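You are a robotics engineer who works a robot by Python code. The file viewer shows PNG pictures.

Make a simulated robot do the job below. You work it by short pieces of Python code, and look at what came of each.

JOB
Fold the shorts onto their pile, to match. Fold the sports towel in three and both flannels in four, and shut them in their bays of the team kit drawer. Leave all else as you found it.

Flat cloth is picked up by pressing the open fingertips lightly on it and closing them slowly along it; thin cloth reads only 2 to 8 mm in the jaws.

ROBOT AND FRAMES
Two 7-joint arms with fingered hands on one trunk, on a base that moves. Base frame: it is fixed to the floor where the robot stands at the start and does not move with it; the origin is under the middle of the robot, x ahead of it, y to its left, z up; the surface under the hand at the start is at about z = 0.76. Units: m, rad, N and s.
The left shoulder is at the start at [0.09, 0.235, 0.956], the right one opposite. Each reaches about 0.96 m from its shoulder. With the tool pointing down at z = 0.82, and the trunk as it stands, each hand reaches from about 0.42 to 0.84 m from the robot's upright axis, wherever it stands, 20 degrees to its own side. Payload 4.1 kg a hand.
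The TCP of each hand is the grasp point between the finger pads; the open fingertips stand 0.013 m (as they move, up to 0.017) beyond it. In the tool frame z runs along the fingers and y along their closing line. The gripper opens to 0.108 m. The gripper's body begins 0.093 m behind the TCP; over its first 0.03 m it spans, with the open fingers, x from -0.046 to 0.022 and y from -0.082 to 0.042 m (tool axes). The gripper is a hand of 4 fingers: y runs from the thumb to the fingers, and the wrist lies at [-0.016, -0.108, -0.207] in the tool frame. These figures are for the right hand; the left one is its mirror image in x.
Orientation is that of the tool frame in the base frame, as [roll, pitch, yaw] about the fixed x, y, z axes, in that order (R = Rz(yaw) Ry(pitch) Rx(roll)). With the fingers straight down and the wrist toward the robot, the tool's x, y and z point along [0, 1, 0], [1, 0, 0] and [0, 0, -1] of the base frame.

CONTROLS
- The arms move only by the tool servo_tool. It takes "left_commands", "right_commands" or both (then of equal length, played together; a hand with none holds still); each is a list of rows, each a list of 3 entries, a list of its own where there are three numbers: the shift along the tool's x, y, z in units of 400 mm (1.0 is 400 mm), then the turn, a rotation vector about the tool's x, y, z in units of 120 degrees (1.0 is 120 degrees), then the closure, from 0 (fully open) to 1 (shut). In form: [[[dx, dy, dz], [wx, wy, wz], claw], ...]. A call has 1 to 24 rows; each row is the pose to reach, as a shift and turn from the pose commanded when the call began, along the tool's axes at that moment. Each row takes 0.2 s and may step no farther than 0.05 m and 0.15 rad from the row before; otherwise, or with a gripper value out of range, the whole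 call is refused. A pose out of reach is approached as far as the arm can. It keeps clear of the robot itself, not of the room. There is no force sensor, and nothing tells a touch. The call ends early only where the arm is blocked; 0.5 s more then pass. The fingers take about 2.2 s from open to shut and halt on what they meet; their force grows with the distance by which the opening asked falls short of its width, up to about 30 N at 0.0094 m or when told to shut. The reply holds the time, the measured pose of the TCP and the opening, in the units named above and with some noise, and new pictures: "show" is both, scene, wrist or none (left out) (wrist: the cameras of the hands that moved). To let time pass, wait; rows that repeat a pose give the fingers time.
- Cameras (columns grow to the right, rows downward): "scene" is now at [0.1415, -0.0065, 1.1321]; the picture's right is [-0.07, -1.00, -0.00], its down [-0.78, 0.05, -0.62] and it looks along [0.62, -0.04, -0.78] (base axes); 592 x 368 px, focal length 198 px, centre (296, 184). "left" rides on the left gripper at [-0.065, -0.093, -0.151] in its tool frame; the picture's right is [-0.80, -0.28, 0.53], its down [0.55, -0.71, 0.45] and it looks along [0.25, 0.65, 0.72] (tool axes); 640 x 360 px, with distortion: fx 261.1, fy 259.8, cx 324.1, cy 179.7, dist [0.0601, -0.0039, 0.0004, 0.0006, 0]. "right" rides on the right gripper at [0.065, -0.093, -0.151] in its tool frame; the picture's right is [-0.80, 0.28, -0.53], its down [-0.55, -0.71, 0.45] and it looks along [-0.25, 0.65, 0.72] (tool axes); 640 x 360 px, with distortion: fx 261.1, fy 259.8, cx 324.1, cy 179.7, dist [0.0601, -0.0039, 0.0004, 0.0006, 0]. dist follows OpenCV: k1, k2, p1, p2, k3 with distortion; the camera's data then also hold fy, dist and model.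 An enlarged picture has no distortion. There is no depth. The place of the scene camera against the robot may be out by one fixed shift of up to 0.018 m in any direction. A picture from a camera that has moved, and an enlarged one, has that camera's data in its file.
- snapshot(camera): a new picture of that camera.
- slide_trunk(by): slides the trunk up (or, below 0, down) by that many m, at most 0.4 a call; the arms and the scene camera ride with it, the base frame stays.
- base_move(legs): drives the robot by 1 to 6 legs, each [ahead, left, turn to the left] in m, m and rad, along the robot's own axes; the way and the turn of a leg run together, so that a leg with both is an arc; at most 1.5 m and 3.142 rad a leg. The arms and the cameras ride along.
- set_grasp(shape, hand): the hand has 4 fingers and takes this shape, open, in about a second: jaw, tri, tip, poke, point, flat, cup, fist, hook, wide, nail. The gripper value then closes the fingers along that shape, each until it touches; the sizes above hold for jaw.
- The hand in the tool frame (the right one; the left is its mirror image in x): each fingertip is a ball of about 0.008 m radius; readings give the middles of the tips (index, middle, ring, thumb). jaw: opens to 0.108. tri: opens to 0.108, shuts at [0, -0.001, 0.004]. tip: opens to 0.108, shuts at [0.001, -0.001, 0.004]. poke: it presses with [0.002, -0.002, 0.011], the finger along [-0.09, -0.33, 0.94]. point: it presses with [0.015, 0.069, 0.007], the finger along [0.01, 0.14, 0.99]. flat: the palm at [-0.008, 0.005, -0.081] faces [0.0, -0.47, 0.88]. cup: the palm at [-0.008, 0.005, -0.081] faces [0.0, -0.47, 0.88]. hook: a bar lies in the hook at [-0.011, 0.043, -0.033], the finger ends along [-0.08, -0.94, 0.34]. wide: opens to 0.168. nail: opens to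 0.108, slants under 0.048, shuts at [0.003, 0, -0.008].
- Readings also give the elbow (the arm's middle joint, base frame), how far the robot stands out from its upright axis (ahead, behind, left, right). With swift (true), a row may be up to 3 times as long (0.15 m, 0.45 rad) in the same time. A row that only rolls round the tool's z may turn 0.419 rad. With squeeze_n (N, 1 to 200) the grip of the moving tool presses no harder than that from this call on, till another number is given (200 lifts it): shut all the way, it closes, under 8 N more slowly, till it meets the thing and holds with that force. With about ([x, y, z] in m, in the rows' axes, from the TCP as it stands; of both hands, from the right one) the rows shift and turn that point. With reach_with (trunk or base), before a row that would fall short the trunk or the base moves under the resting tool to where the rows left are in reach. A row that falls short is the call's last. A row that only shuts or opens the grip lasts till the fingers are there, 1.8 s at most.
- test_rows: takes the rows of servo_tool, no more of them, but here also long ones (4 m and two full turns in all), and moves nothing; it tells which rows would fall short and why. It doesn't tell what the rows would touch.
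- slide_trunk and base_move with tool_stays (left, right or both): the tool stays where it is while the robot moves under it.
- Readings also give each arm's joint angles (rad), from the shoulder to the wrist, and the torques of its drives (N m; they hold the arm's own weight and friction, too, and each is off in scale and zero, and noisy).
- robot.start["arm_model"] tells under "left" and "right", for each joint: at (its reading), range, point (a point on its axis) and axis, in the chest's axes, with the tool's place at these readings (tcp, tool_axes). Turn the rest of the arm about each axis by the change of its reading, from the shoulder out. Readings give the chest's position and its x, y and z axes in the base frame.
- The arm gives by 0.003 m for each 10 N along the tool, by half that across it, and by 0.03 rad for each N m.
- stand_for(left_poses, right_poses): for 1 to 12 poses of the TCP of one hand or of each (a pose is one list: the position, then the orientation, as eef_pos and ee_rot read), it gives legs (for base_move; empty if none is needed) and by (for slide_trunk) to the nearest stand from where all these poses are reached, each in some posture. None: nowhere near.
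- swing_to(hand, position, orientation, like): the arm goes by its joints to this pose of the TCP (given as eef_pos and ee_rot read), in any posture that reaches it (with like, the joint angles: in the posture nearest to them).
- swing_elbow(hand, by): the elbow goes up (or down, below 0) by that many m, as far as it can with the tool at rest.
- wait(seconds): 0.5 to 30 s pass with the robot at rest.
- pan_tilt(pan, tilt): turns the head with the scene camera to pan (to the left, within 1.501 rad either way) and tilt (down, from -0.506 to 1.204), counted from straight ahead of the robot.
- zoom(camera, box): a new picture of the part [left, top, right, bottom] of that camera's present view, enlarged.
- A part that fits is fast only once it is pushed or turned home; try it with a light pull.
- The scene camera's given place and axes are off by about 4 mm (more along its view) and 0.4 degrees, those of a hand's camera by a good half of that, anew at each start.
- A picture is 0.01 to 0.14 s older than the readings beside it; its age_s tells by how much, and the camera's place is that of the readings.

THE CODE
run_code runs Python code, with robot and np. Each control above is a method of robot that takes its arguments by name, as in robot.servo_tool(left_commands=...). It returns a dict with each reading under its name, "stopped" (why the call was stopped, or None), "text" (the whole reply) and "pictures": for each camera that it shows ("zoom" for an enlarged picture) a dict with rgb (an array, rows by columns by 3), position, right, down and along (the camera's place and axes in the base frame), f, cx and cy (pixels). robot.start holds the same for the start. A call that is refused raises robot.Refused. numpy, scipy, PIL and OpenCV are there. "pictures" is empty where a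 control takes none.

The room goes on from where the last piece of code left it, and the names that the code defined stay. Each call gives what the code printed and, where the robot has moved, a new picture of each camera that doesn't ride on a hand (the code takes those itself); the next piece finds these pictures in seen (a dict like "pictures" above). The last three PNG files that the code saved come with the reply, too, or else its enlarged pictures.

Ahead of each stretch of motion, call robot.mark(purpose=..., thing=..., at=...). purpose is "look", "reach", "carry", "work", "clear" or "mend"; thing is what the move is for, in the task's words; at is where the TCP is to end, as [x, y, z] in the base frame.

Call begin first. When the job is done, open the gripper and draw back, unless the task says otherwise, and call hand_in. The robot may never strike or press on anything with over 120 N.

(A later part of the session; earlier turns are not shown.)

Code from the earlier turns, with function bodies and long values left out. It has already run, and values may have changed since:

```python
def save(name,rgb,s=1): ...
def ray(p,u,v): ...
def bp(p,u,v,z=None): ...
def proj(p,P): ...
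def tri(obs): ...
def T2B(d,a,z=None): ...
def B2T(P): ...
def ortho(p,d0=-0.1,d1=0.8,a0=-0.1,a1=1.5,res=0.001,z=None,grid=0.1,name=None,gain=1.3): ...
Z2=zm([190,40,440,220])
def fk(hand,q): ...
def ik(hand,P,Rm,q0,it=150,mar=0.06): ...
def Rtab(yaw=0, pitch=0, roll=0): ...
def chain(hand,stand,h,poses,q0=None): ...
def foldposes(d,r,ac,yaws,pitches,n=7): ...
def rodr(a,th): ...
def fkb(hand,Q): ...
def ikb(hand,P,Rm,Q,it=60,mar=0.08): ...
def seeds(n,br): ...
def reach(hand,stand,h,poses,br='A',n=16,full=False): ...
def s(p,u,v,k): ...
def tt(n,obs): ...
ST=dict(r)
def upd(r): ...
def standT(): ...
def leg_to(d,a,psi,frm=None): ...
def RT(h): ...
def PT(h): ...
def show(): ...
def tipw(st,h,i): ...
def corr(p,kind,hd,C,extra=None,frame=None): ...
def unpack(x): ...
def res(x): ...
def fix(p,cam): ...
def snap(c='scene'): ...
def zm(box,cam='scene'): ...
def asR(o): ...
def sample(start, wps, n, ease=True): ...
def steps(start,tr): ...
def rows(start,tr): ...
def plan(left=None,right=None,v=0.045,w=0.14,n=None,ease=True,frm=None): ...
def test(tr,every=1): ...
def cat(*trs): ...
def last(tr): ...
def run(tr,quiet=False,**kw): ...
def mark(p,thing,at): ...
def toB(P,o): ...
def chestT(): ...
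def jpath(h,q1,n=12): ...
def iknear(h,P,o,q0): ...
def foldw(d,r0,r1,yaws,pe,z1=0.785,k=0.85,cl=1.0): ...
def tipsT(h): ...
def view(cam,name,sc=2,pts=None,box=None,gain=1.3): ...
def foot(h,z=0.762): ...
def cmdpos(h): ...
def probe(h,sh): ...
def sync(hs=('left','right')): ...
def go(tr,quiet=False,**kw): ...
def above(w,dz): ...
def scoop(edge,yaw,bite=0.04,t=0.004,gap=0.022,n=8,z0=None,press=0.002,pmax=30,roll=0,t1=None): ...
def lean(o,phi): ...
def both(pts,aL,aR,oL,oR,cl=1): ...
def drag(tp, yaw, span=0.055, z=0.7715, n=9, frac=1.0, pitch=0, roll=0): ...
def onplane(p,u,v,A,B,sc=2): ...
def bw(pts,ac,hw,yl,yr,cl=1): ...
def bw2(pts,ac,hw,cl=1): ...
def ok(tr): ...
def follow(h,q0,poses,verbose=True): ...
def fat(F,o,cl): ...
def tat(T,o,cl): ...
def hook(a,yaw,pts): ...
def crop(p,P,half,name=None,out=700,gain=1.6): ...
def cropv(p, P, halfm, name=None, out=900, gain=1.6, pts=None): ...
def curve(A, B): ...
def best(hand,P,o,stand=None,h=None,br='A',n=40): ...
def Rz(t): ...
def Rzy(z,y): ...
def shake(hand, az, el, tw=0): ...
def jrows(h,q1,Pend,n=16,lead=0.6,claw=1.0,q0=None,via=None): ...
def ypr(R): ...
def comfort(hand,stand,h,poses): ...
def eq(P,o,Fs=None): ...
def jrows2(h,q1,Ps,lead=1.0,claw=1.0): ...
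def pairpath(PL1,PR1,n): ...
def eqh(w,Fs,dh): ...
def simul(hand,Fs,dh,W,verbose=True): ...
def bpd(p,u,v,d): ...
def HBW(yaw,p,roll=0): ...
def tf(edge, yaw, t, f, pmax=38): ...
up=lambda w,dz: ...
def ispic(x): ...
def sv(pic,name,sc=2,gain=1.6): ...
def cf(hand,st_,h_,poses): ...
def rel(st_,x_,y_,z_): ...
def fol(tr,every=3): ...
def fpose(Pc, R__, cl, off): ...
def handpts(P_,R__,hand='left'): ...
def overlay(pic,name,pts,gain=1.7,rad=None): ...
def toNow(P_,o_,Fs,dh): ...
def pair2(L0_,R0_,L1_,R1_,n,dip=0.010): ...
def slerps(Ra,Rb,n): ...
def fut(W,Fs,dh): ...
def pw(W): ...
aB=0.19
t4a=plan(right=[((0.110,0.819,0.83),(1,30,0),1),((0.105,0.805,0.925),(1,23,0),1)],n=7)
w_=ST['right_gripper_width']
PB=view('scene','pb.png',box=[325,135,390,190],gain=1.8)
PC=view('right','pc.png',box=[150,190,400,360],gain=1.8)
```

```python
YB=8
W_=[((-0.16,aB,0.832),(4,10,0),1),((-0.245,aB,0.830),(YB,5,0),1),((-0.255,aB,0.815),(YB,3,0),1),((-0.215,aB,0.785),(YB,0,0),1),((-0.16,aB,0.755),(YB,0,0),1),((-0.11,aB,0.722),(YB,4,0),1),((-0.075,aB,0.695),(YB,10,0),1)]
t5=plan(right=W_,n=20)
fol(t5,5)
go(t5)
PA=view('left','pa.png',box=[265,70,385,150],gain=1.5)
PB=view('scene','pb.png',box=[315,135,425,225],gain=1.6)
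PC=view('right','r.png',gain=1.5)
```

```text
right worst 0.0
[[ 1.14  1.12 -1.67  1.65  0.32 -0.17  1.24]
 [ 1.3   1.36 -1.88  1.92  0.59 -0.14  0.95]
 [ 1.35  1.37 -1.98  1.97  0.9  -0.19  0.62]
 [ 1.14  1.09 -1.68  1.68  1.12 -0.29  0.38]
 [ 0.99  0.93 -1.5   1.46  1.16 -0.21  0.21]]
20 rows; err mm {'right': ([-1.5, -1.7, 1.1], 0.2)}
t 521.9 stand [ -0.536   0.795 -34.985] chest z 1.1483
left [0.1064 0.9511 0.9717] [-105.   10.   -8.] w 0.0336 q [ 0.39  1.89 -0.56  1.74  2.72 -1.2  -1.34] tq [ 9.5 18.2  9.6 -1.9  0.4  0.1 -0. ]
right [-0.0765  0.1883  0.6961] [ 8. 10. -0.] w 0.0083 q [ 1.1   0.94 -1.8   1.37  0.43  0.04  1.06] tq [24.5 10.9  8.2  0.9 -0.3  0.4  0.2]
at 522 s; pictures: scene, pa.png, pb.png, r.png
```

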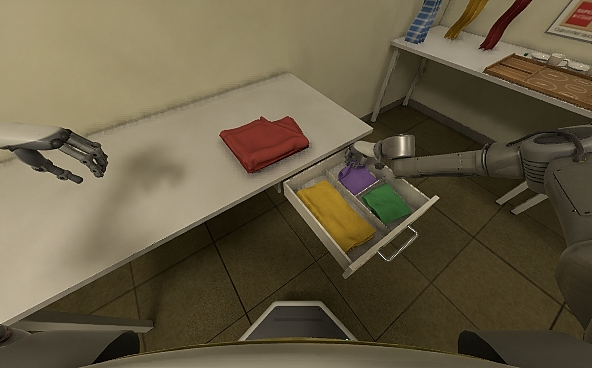

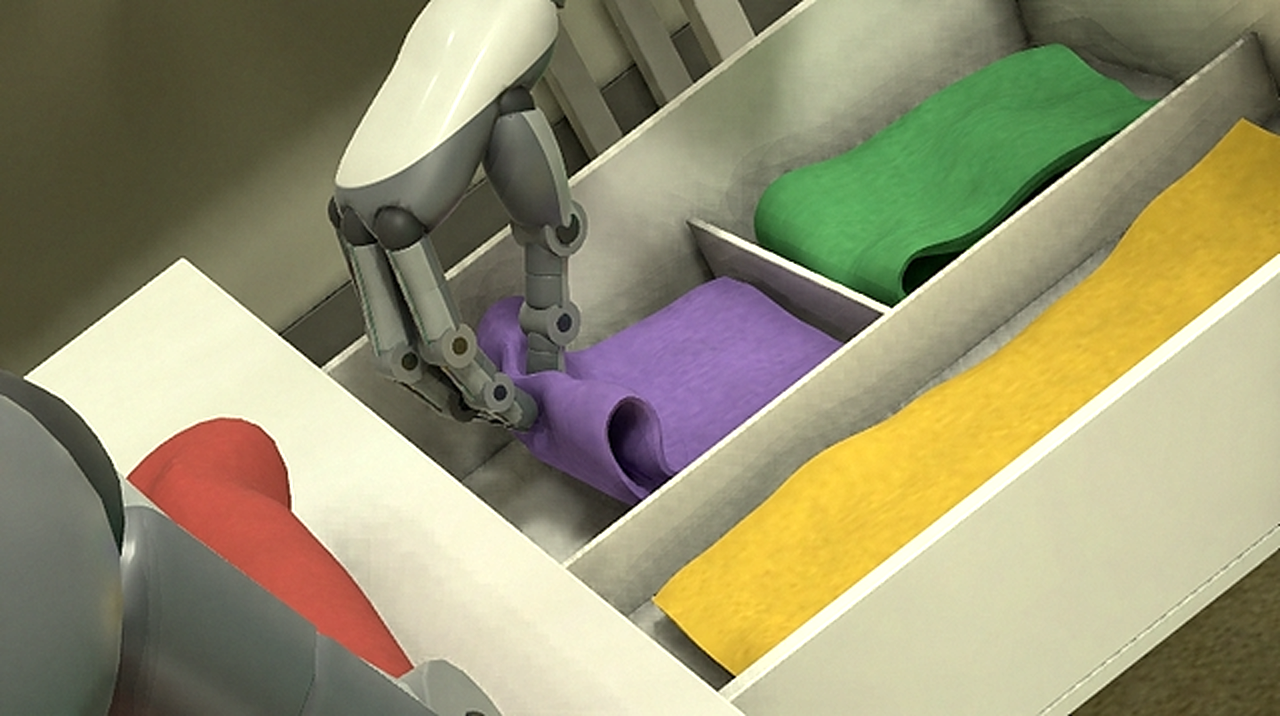

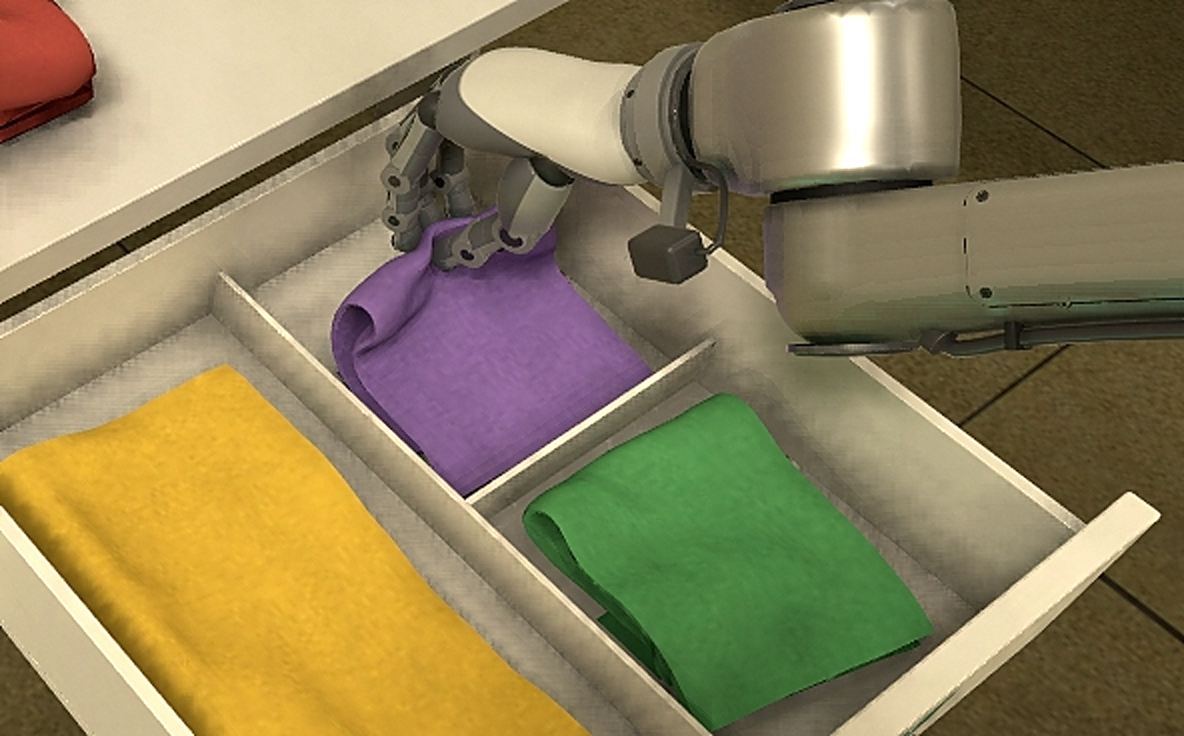

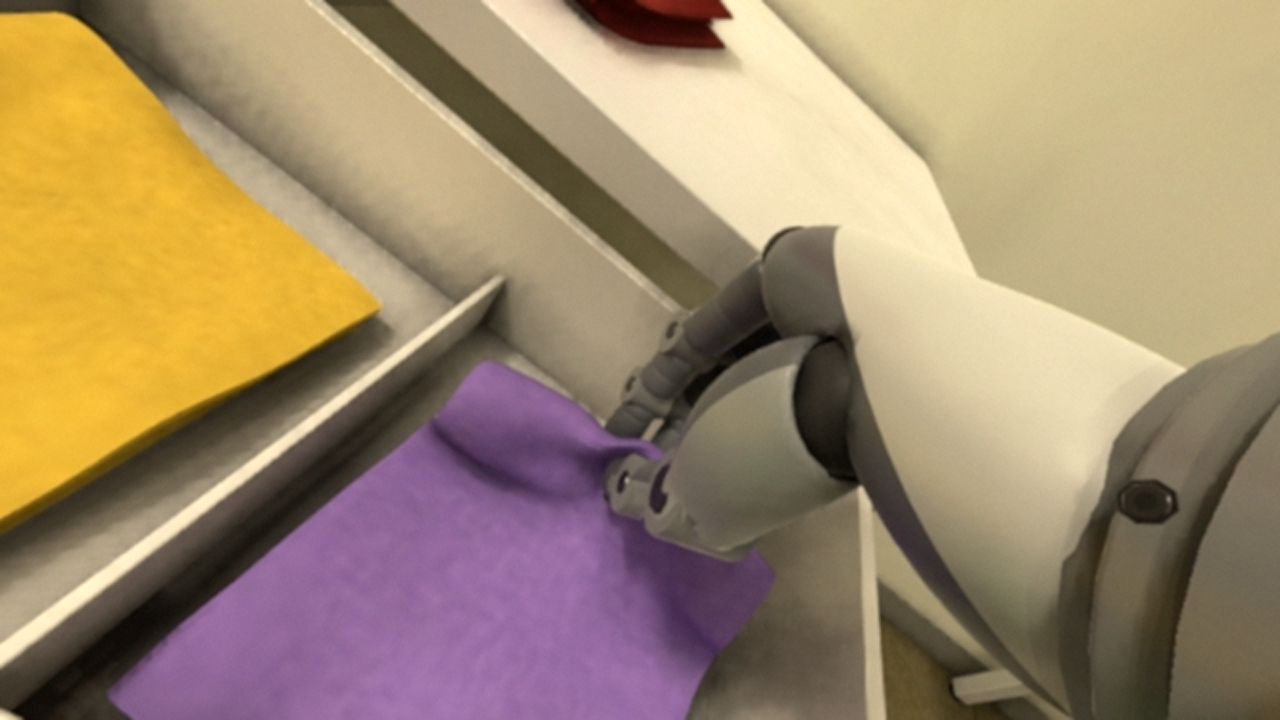

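```python
print(np.round(B2T(bp(PC,110/2,697/2,0.645)),3), np.round(B2T(bp(PA,722/2,279/2,0.645)),3))
t1=plan(right=[((-0.058,aB,0.677),(4,13,0),1)],n=5)
P_,R__,_c=t1['right'][-1]
FC=P_+R__@np.array([0,0.012,0.0042])
t2=plan(right=[fat(FC+[0.003,0,0.008],(4,12,0),0.72)],frm=last(t1),n=5,ease=False)
t3=plan(right=[fat(FC+[0.003,0,0.05],(4,14,0),0.72),fat(FC+[-0.03,0.01,0.13],(3,20,0),0.70)],frm=last(t2),n=7)
tr=cat(t1,t2,t3); fol(tr,8)
go(t1,quiet=True)
mark('clear','purple flannel',list(t3['right'][-1][0]))
go(cat(t2,t3))
PA=view('left','pa.png',box=[265,70,385,150],gain=1.5)
PB=view('scene','pb.png',box=[315,135,425,225],gain=1.6)
PC=view('right','r.png',gain=1.5)
```

```text
[-0.178  0.263  0.645] [-0.187  0.124  0.645]
right worst 0.0
[[ 1.08  0.92 -1.77  1.35  0.44  0.03  1.05]
 [ 0.98  0.89 -1.62  1.35  0.52 -0.06  0.9 ]
 [ 0.85  1.13 -1.3   1.75  0.51 -0.22  0.83]
 [ 0.85  1.13 -1.3   1.75  0.51 -0.22  0.83]]
12 rows; err mm {'right': ([-1.1, -0.8, 0.5], 0.5)}
t 526.2 stand [ -0.536   0.795 -34.985] chest z 1.1495
left [0.1062 0.9509 0.9716] [-105.   10.   -8.] w 0.0336 q [ 0.38  1.88 -0.56  1.74  2.72 -1.2  -1.34] tq [ 9.8 18.7  9.6 -1.4  0.5  0.1 -0. ]
right [-0.1006  0.1989  0.8018] [ 3. 20. -0.] w 0.0305 q [ 0.93  1.15 -1.45  1.7   0.2  -0.14  1.19] tq [21.8 12.   9.3  2.7 -0.3  0.3  0.2]
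at 526 s; pictures: scene, pa.png, pb.png, r.png
```

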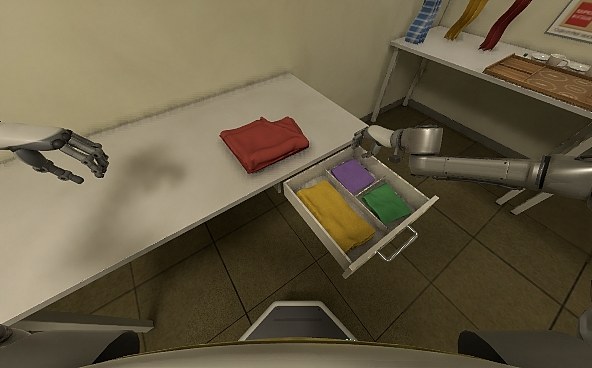

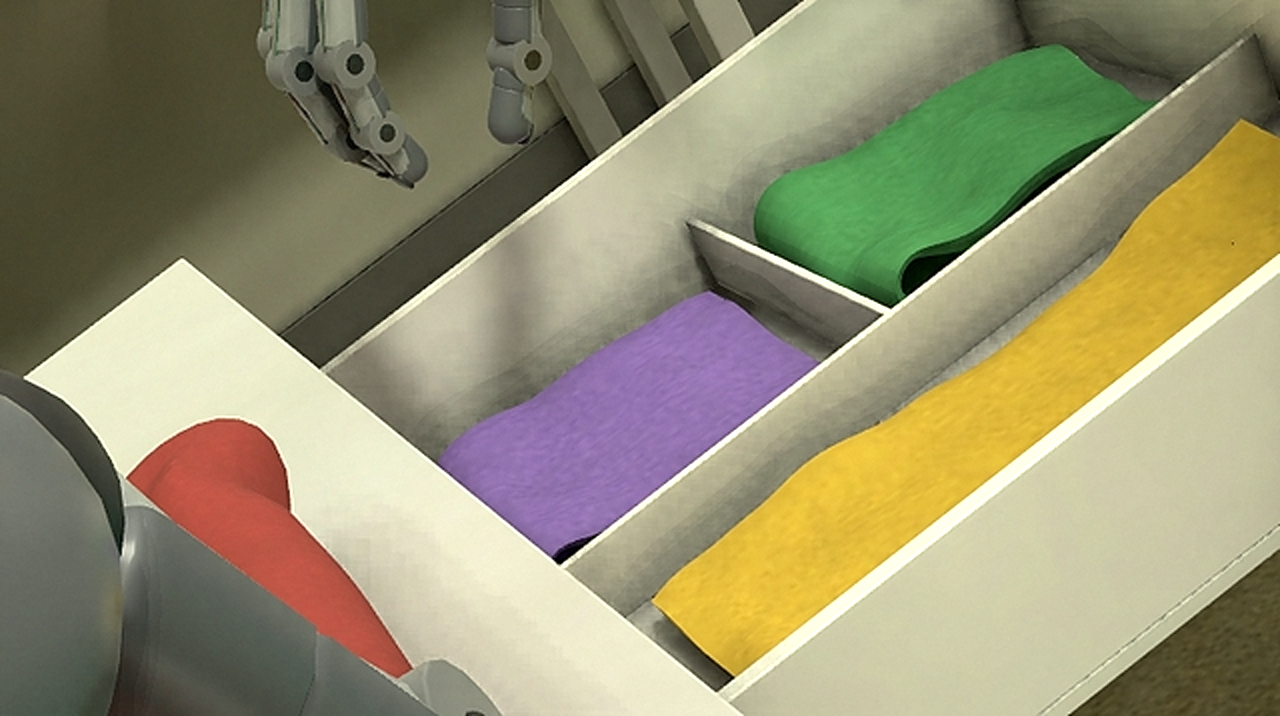

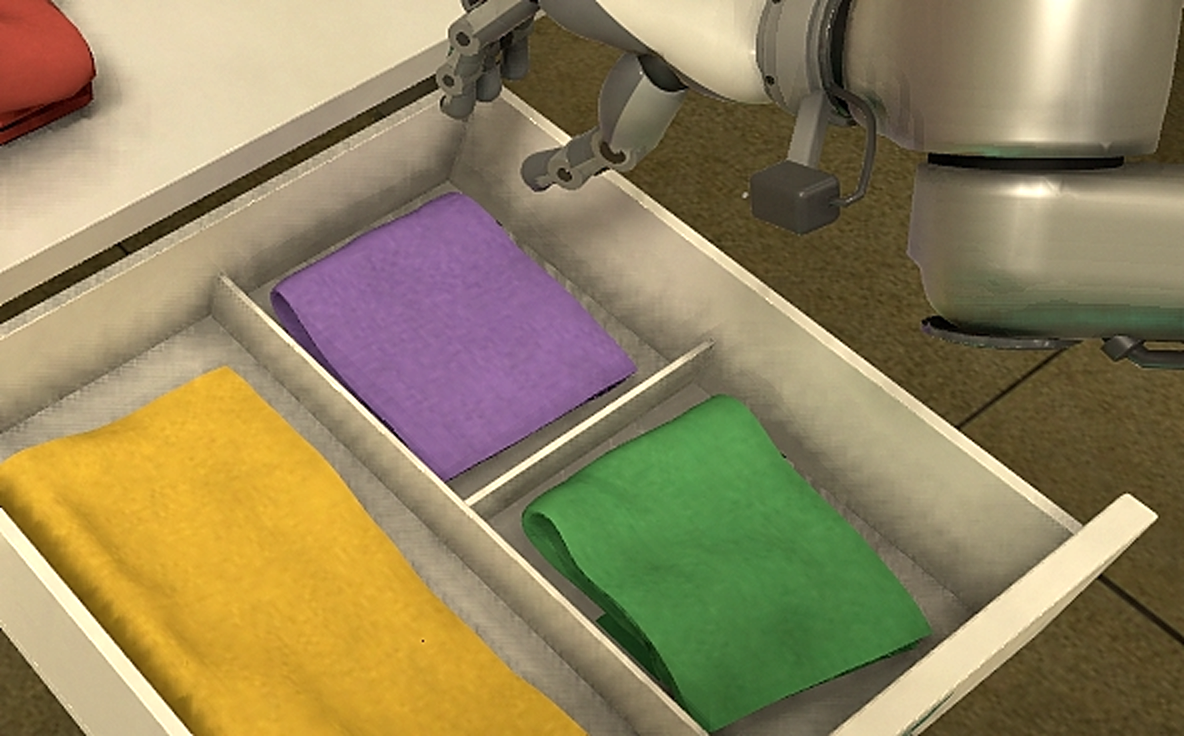

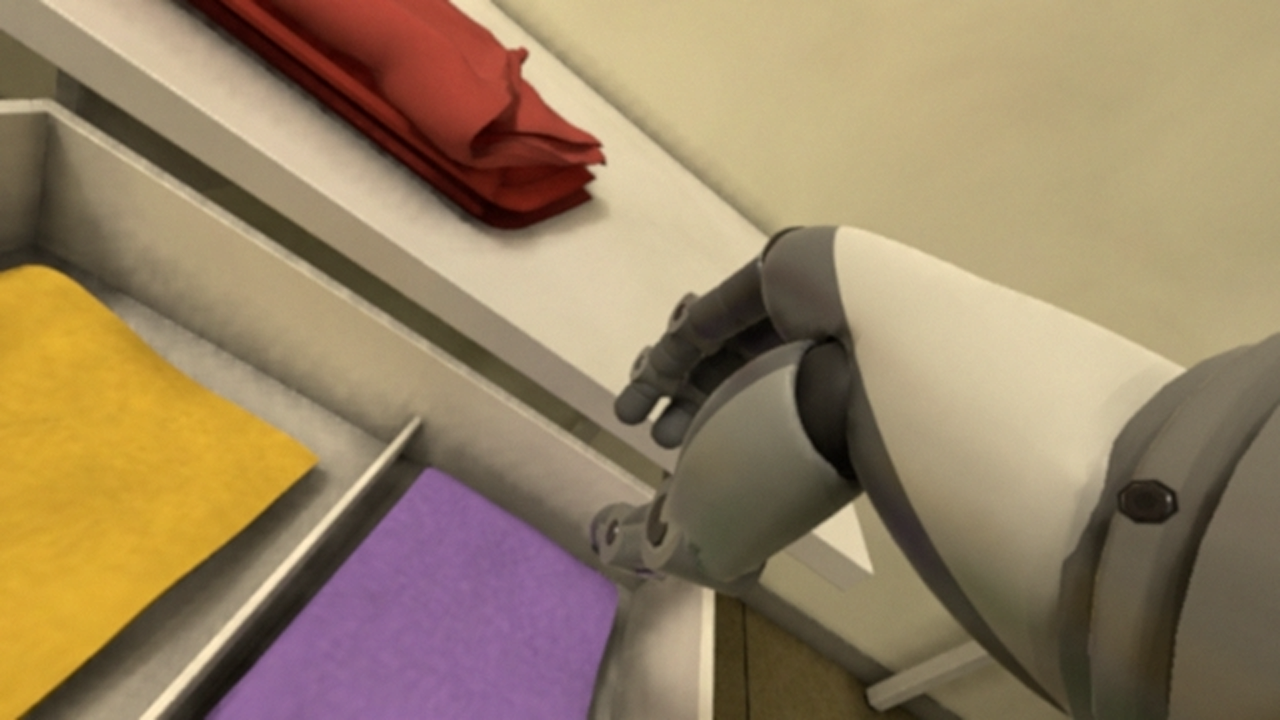

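```python
PB=view('scene','pb.png',box=[270,140,450,285],gain=1.4)
o=ortho(PB,-0.46,0.04,0.04,0.54,0.0006,z=0.645,grid=0.02,name='o.png')
pl=view('left','l.png',box=[330,35,470,125],gain=1.3)
PUSH=[((-0.27,0.25,0.835),(0,36,0),0.9),((-0.41,0.285,0.80),(0,50,0),1),((-0.435,0.29,0.745),(0,55,0),1),((-0.42,0.29,0.711),(0,55,0),1)]
t1=plan(right=PUSH)
t2=plan(right=[((-0.03,0.29,0.708),(0,55,0),1)],frm=last(t1),n=18)
fol(cat(t1,t2),4); r_=test(cat(t1,t2),every=2)
```

```text
right worst 0.0
[[ 0.86  1.17 -1.37  1.74  0.18 -0.14  1.17]
 [ 0.06  1.22 -0.63  2.05 -0.16 -0.1   1.16]
 [-0.59  0.86 -0.12  2.04 -0.31  0.41  0.93]
 [-0.54  0.65 -0.17  1.71 -0.28  0.74  0.72]
 [-0.4   0.62 -0.25  1.71 -0.3   0.6   0.72]
 [-0.21  0.56 -0.36  1.65 -0.3   0.45  0.72]
 [-0.    0.47 -0.44  1.52 -0.27  0.36  0.69]
 [ 0.2   0.36 -0.49  1.32 -0.22  0.32  0.63]
 [ 0.26  0.33 -0.5   1.26 -0.2   0.32  0.61]]
16 of 31 rows: every row is in reach
right fingertips at the last pose, as now bent (base frame): [[0.442, -0.012, 0.726], [0.435, -0.03, 0.726], [0.425, -0.045, 0.728], [0.411, -0.012, 0.687]]
at 526 s; pictures: scene, pb.png, o.png, l.png
```

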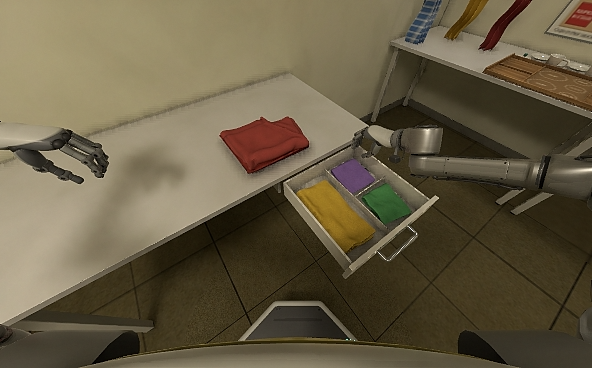

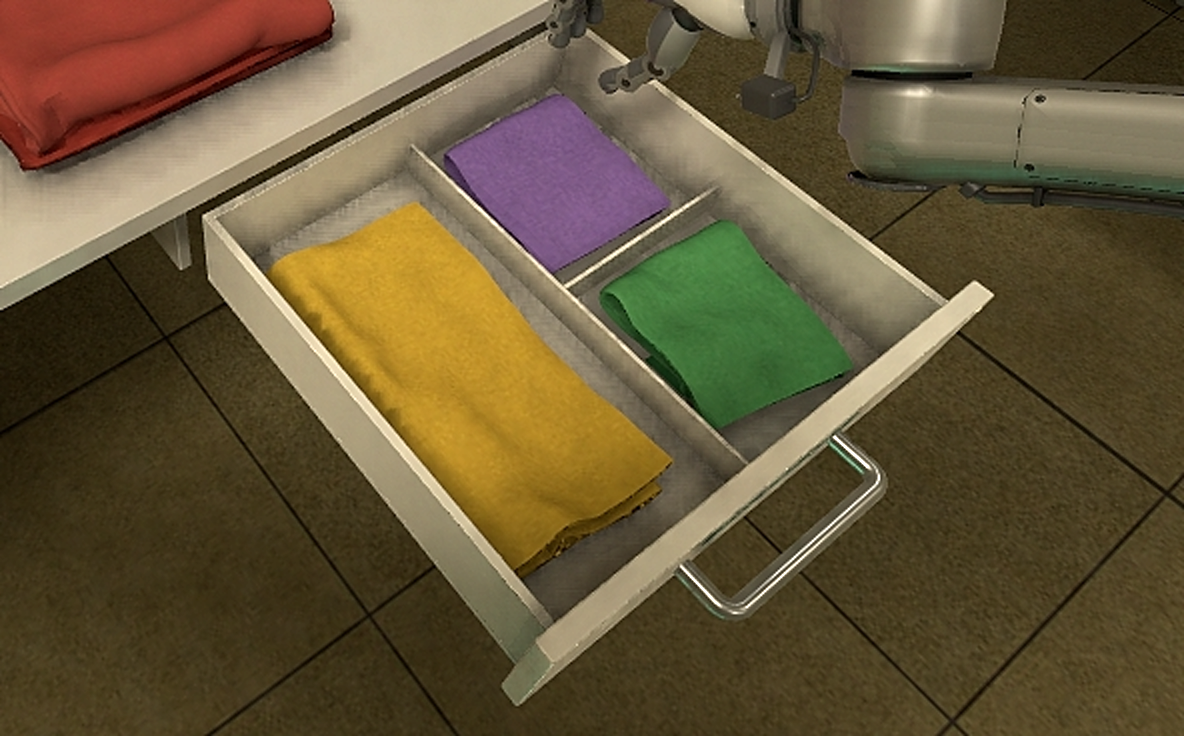

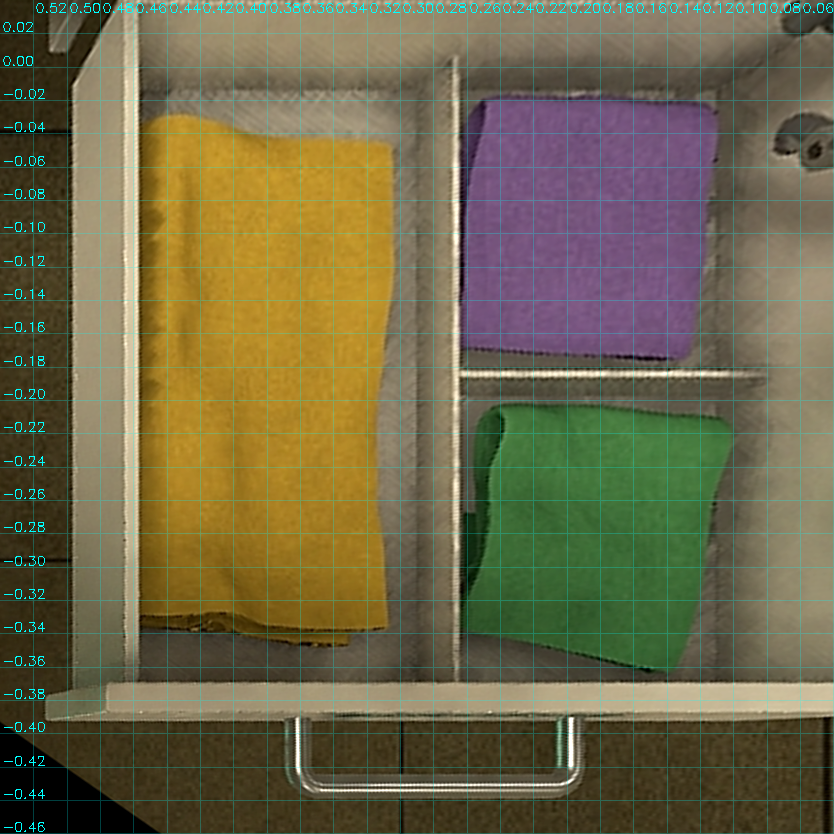

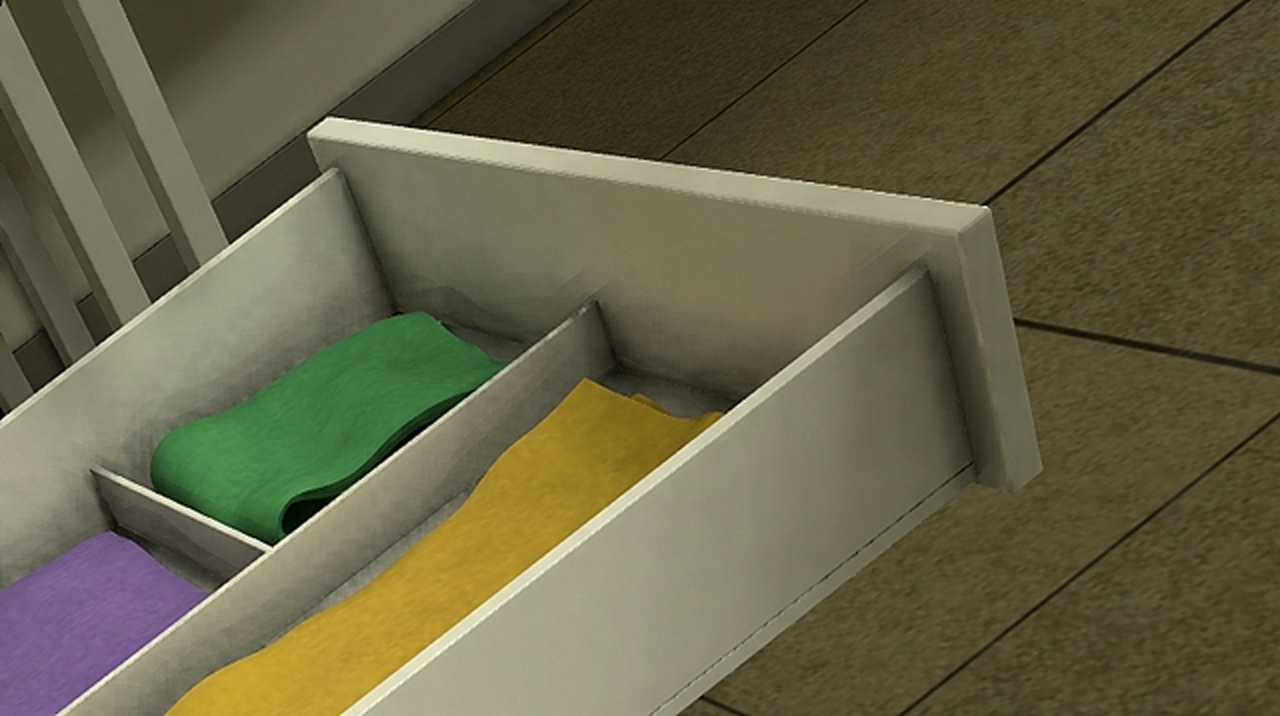

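```python
tt('front L',[s(PB,555,660,2),s(pl,990,208,2)])
tt('front R',[s(PB,994,295,2),s(pl,330,118,2)])
mark('reach','team kit drawer',[-0.41,0.29,0.71])
t1=plan(right=PUSH,n=16)
go(t1)
print(tipsT('right'))
pr=view('right','r.png',gain=1.4); PA=view('left','l.png',box=[330,20,480,120],gain=1.3)
```

```text
front L [-0.3908  0.5039  0.7287] [[np.float64(-0.1), np.float64(0.8)], [np.float64(-1.3), np.float64(0.1)]]
front R [-0.3916  0.077   0.7269] [[np.float64(0.0), np.float64(0.4)], [np.float64(-0.6), np.float64(-0.1)]]
16 rows; err mm {'right': ([2.0, 0.3, 0.4], 0.2)}
t 529.9 stand [ -0.536   0.795 -34.985] chest z 1.1497
left [0.106  0.951  0.9718] [-105.   10.   -8.] w 0.0336 q [ 0.39  1.88 -0.56  1.74  2.71 -1.2  -1.34] tq [ 9.3 18.1  9.8 -2.7  0.4  0.1 -0.1]
right [-0.418   0.2903  0.7114] [-0. 55.  0.] w 0.0 q [-0.55  0.66 -0.17  1.72 -0.28  0.73  0.72] tq [-2.4 10.8  5.5  7.9 -0.   0.9  0.3]
[[-0.41173869  0.30048017  0.71360234]
 [-0.41358434  0.28027956  0.71278451]
 [-0.41592929  0.26357086  0.71440333]
 [-0.41766146  0.29178718  0.70809391]]
at 530 s; pictures: scene, r.png, l.png
```

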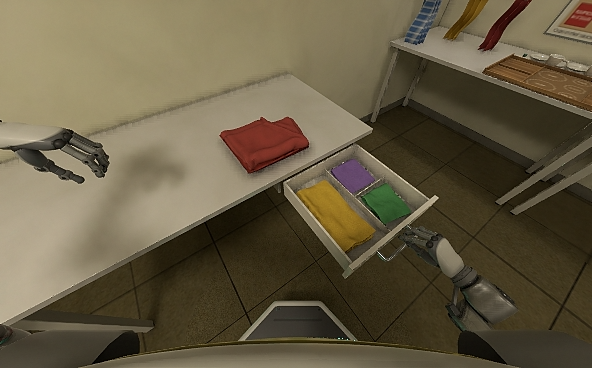

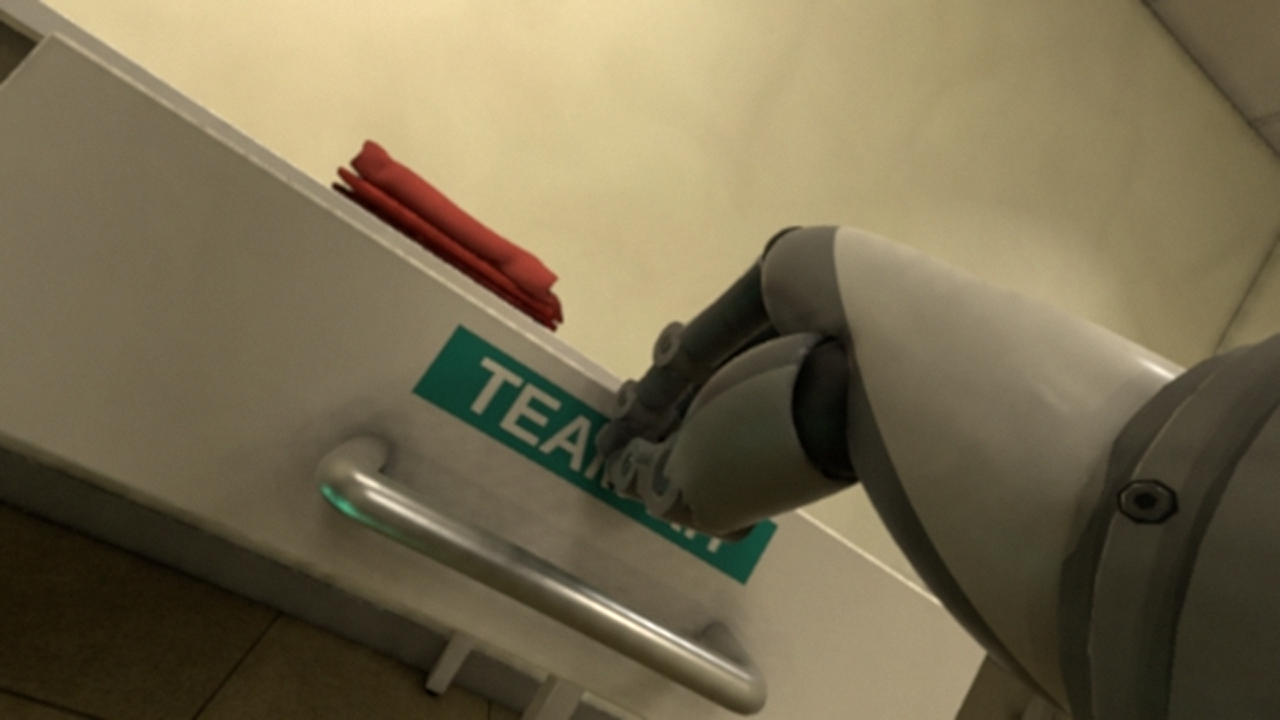

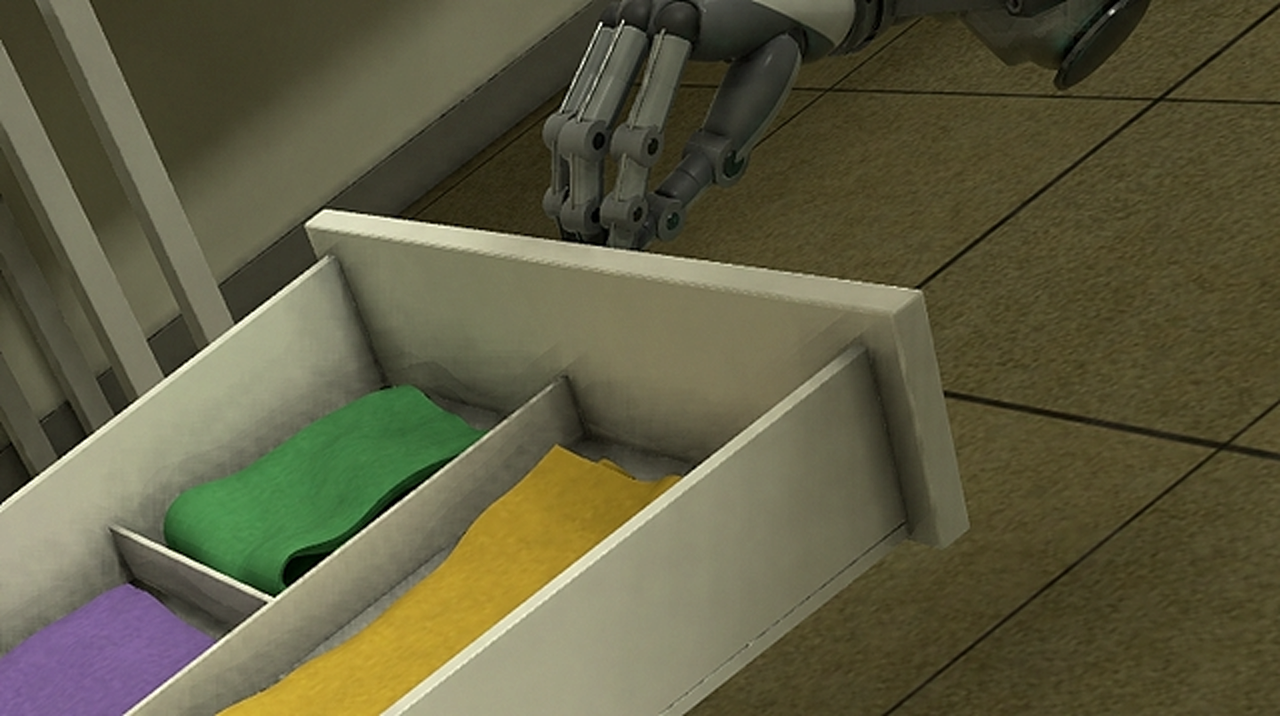

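```python
t2=plan(right=[((-0.40,0.29,0.704),(0,57,0),1),((-0.20,0.29,0.703),(0,57,0),1),((-0.026,0.29,0.703),(0,57,0),1)],n=24)
print(np.round(np.diff([x_[0][0] for x_ in t2['right']]),3))
mark('work','team kit drawer',[-0.02,0.29,0.703])
go(t2)
print(tipsT('right'))
pr=view('right','r.png',gain=1.4); PA=view('left','l.png',box=[230,70,380,170],gain=1.3); PB=view('scene','pb.png',box=[260,120,400,230],gain=1.4)
```

```text
[0.012 0.017 0.018 0.018 0.018 0.018 0.018 0.018 0.018 0.018 0.018 0.018
 0.018 0.018 0.018 0.018 0.018 0.018 0.018 0.018 0.017 0.012 0.006]
24 rows; err mm {'right': ([0.4, -0.3, 0.4], 0.3)}
t 535.3 stand [ -0.536   0.795 -34.985] chest z 1.151
left [0.1062 0.9513 0.9718] [-105.   10.   -8.] w 0.0336 q [ 0.39  1.88 -0.56  1.74  2.71 -1.2  -1.34] tq [ 9.2 19.   9.6 -2.1  0.4  0.   0. ]
right [-0.0256  0.2897  0.7034] [-0. 57. -0.] w 0.0 q [ 0.26  0.28 -0.44  1.19 -0.28  0.4   0.63] tq [16.5  3.5  3.7  9.5 -0.4  1.   0.2]
[[-0.01931269  0.29987027  0.70580543]
 [-0.02068696  0.28047507  0.70475301]
 [-0.02375696  0.26299024  0.70658763]
 [-0.02506933  0.29118982  0.70010447]]
at 535 s; pictures: scene, r.png, l.png, pb.png
```

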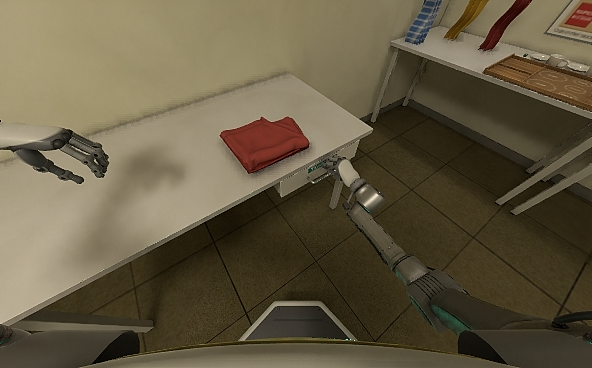

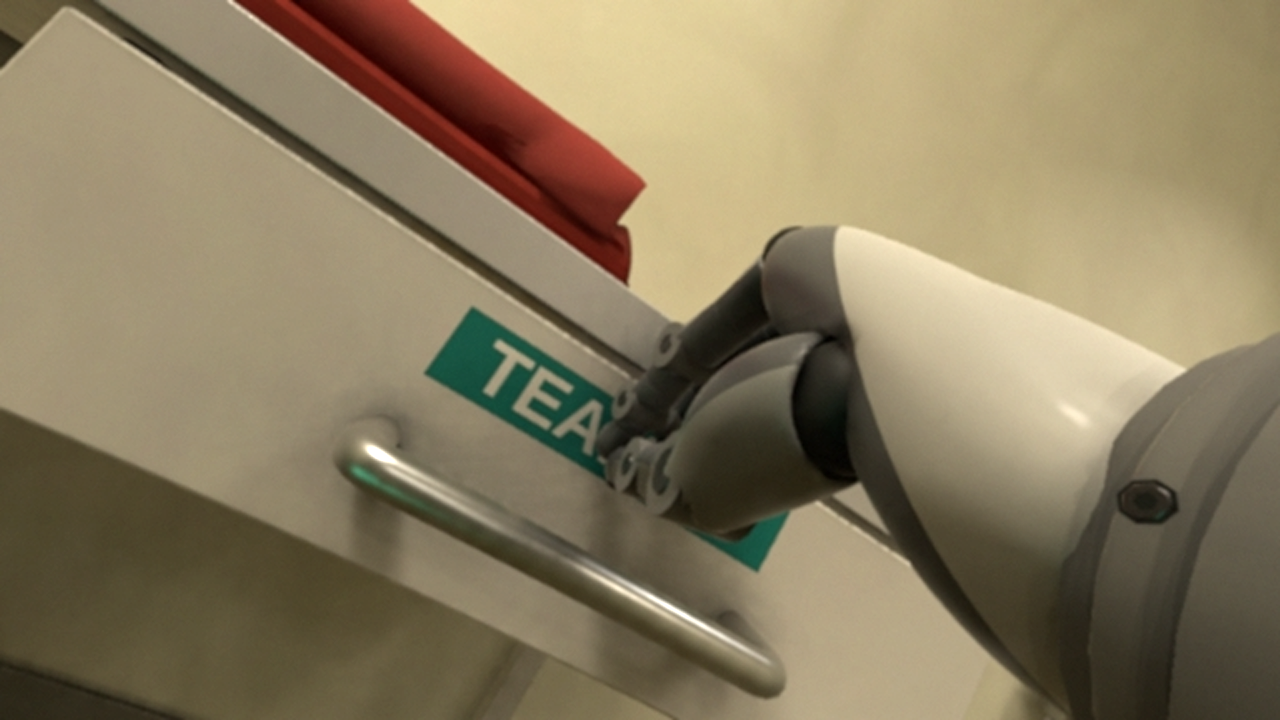

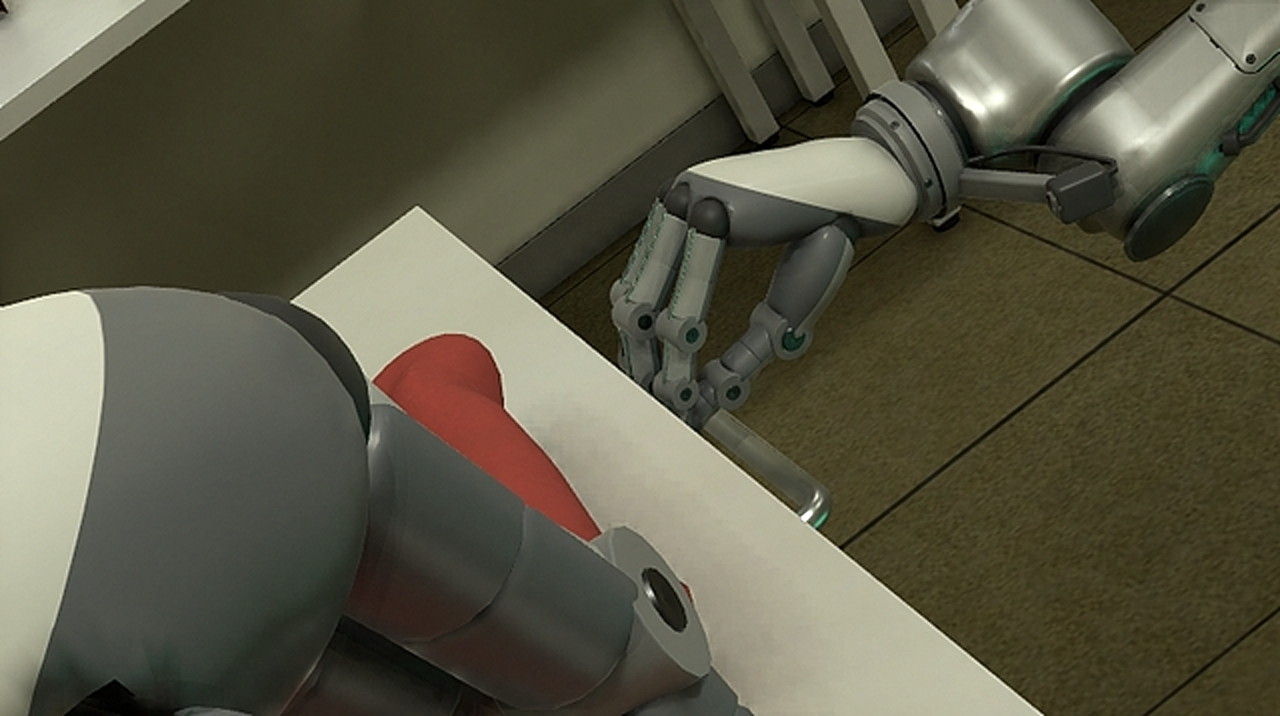

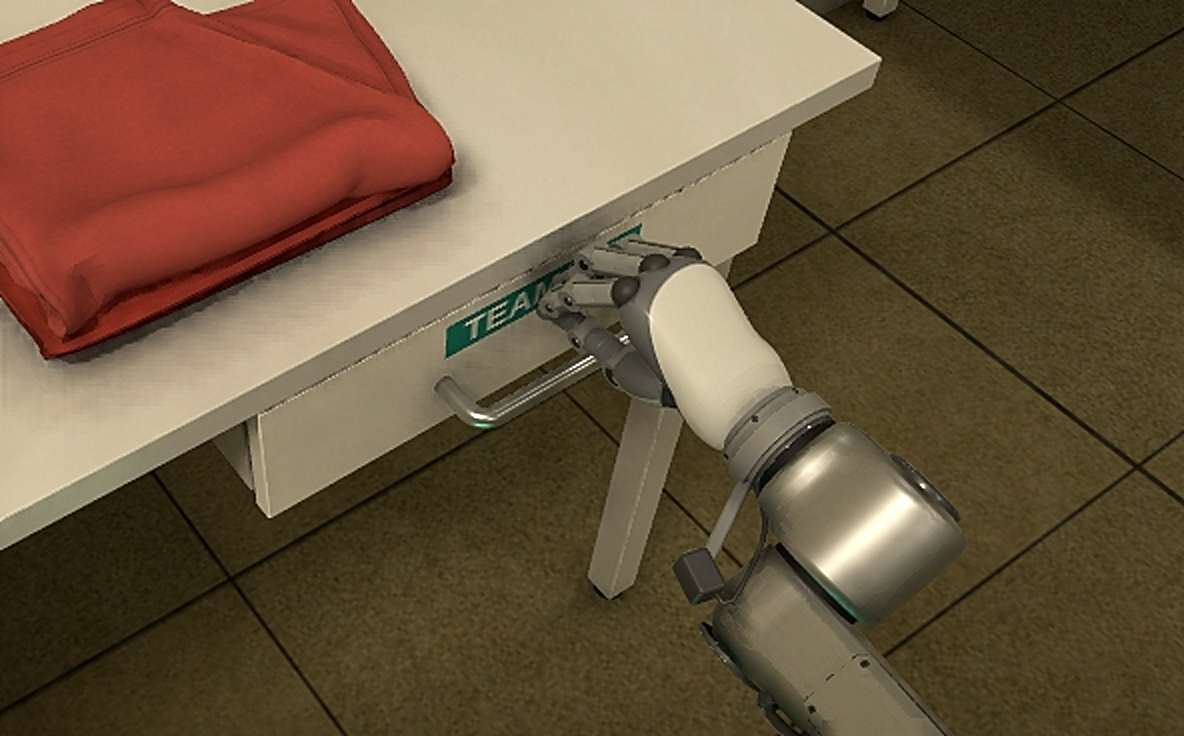

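```python
tt('top L',[s(PB,260,417,2),s(pr,64,8,2)])
tt('label TL',[s(PB,446,329,2),s(pr,472,307,2)])
tt('label BL',[s(PB,446,357,2),s(pr,425,373,2)])
tt('label BL with start',[s(PB,446,357,2),s(pr,425,373,2),s(Z2,403,602,2)])
print('start label BL',[np.round(bpd(Z2,403/2,602/2,d_),4) for d_ in (-0.012,-0.008,-0.004,0.0)])
print('start label TL',[np.round(bpd(Z2,400/2,576/2,d_),4) for d_ in (-0.012,-0.008,-0.004,0.0)])
prA=pr
```

```text
top L [-0.002   0.5029  0.7282] [[np.float64(0.6), np.float64(-1.7)], [np.float64(-5.7), np.float64(-1.5)]]
label TL [-0.0038  0.3694  0.7187] [[np.float64(1.5), np.float64(-1.6)], [np.float64(-3.9), np.float64(-0.3)]]
label BL [-0.0035  0.3685  0.6906] [[np.float64(0.9), np.float64(-1.1)], [np.float64(-2.9), np.float64(-0.1)]]
label BL with start [1.000e-04 3.684e-01 6.908e-01] [[np.float64(-0.7), np.float64(-3.0)], [np.float64(-1.9), np.float64(-0.4)], [np.float64(-0.5), np.float64(2.5)]]
start label BL [array([-0.012 ,  0.3596,  0.7145]), array([-0.008 ,  0.3619,  0.7086]), array([-0.004 ,  0.3643,  0.7027]), array([0.    , 0.3666, 0.6968])]
start label TL [array([-0.012 ,  0.3584,  0.7416]), array([-0.008 ,  0.3608,  0.7361]), array([-0.004 ,  0.3631,  0.7306]), array([0.    , 0.3654, 0.7251])]
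at 535 s; pictures: none, as the robot has not moved
```

```python
ZA=view('right','za.png',box=[0,0,330,250],gain=1.4); SA=view('scene','sa.png',box=[270,160,340,205],gain=1.5)
t3=plan(right=[((-0.0165,0.29,0.699),(0,61,0),1)],n=5)
go(t3)
print(tipsT('right'))
ZB=view('right','zb.png',box=[0,0,330,250],gain=1.4); SB=view('scene','sb.png',box=[270,160,340,205],gain=1.5)
sv(SA,'sa.png',gain=1.5)
```

```text
5 rows; err mm {'right': ([-2.6, -0.4, 1.6], 0.3)}
t 536.8 stand [ -0.536   0.795 -34.985] chest z 1.1511
left [0.1059 0.9511 0.9718] [-105.   10.   -8.] w 0.0336 q [ 0.39  1.88 -0.56  1.74  2.71 -1.2  -1.34] tq [ 9.5 18.3 10.1 -2.4  0.4  0.  -0.1]
right [-0.0191  0.2896  0.7006] [-0. 61.  0.] w 0.0 q [ 0.28  0.23 -0.4   1.1  -0.25  0.52  0.56] tq [18.7  1.7  3.   9.6 -0.4  0.5  0.2]
[[-0.01344012  0.29956566  0.70321594]
 [-0.01423174  0.28036539  0.70227096]
 [-0.01730063  0.26285419  0.70383617]
 [-0.01834888  0.29106459  0.69735199]]
at 537 s; pictures: scene, zb.png, sb.png, sa.png
```

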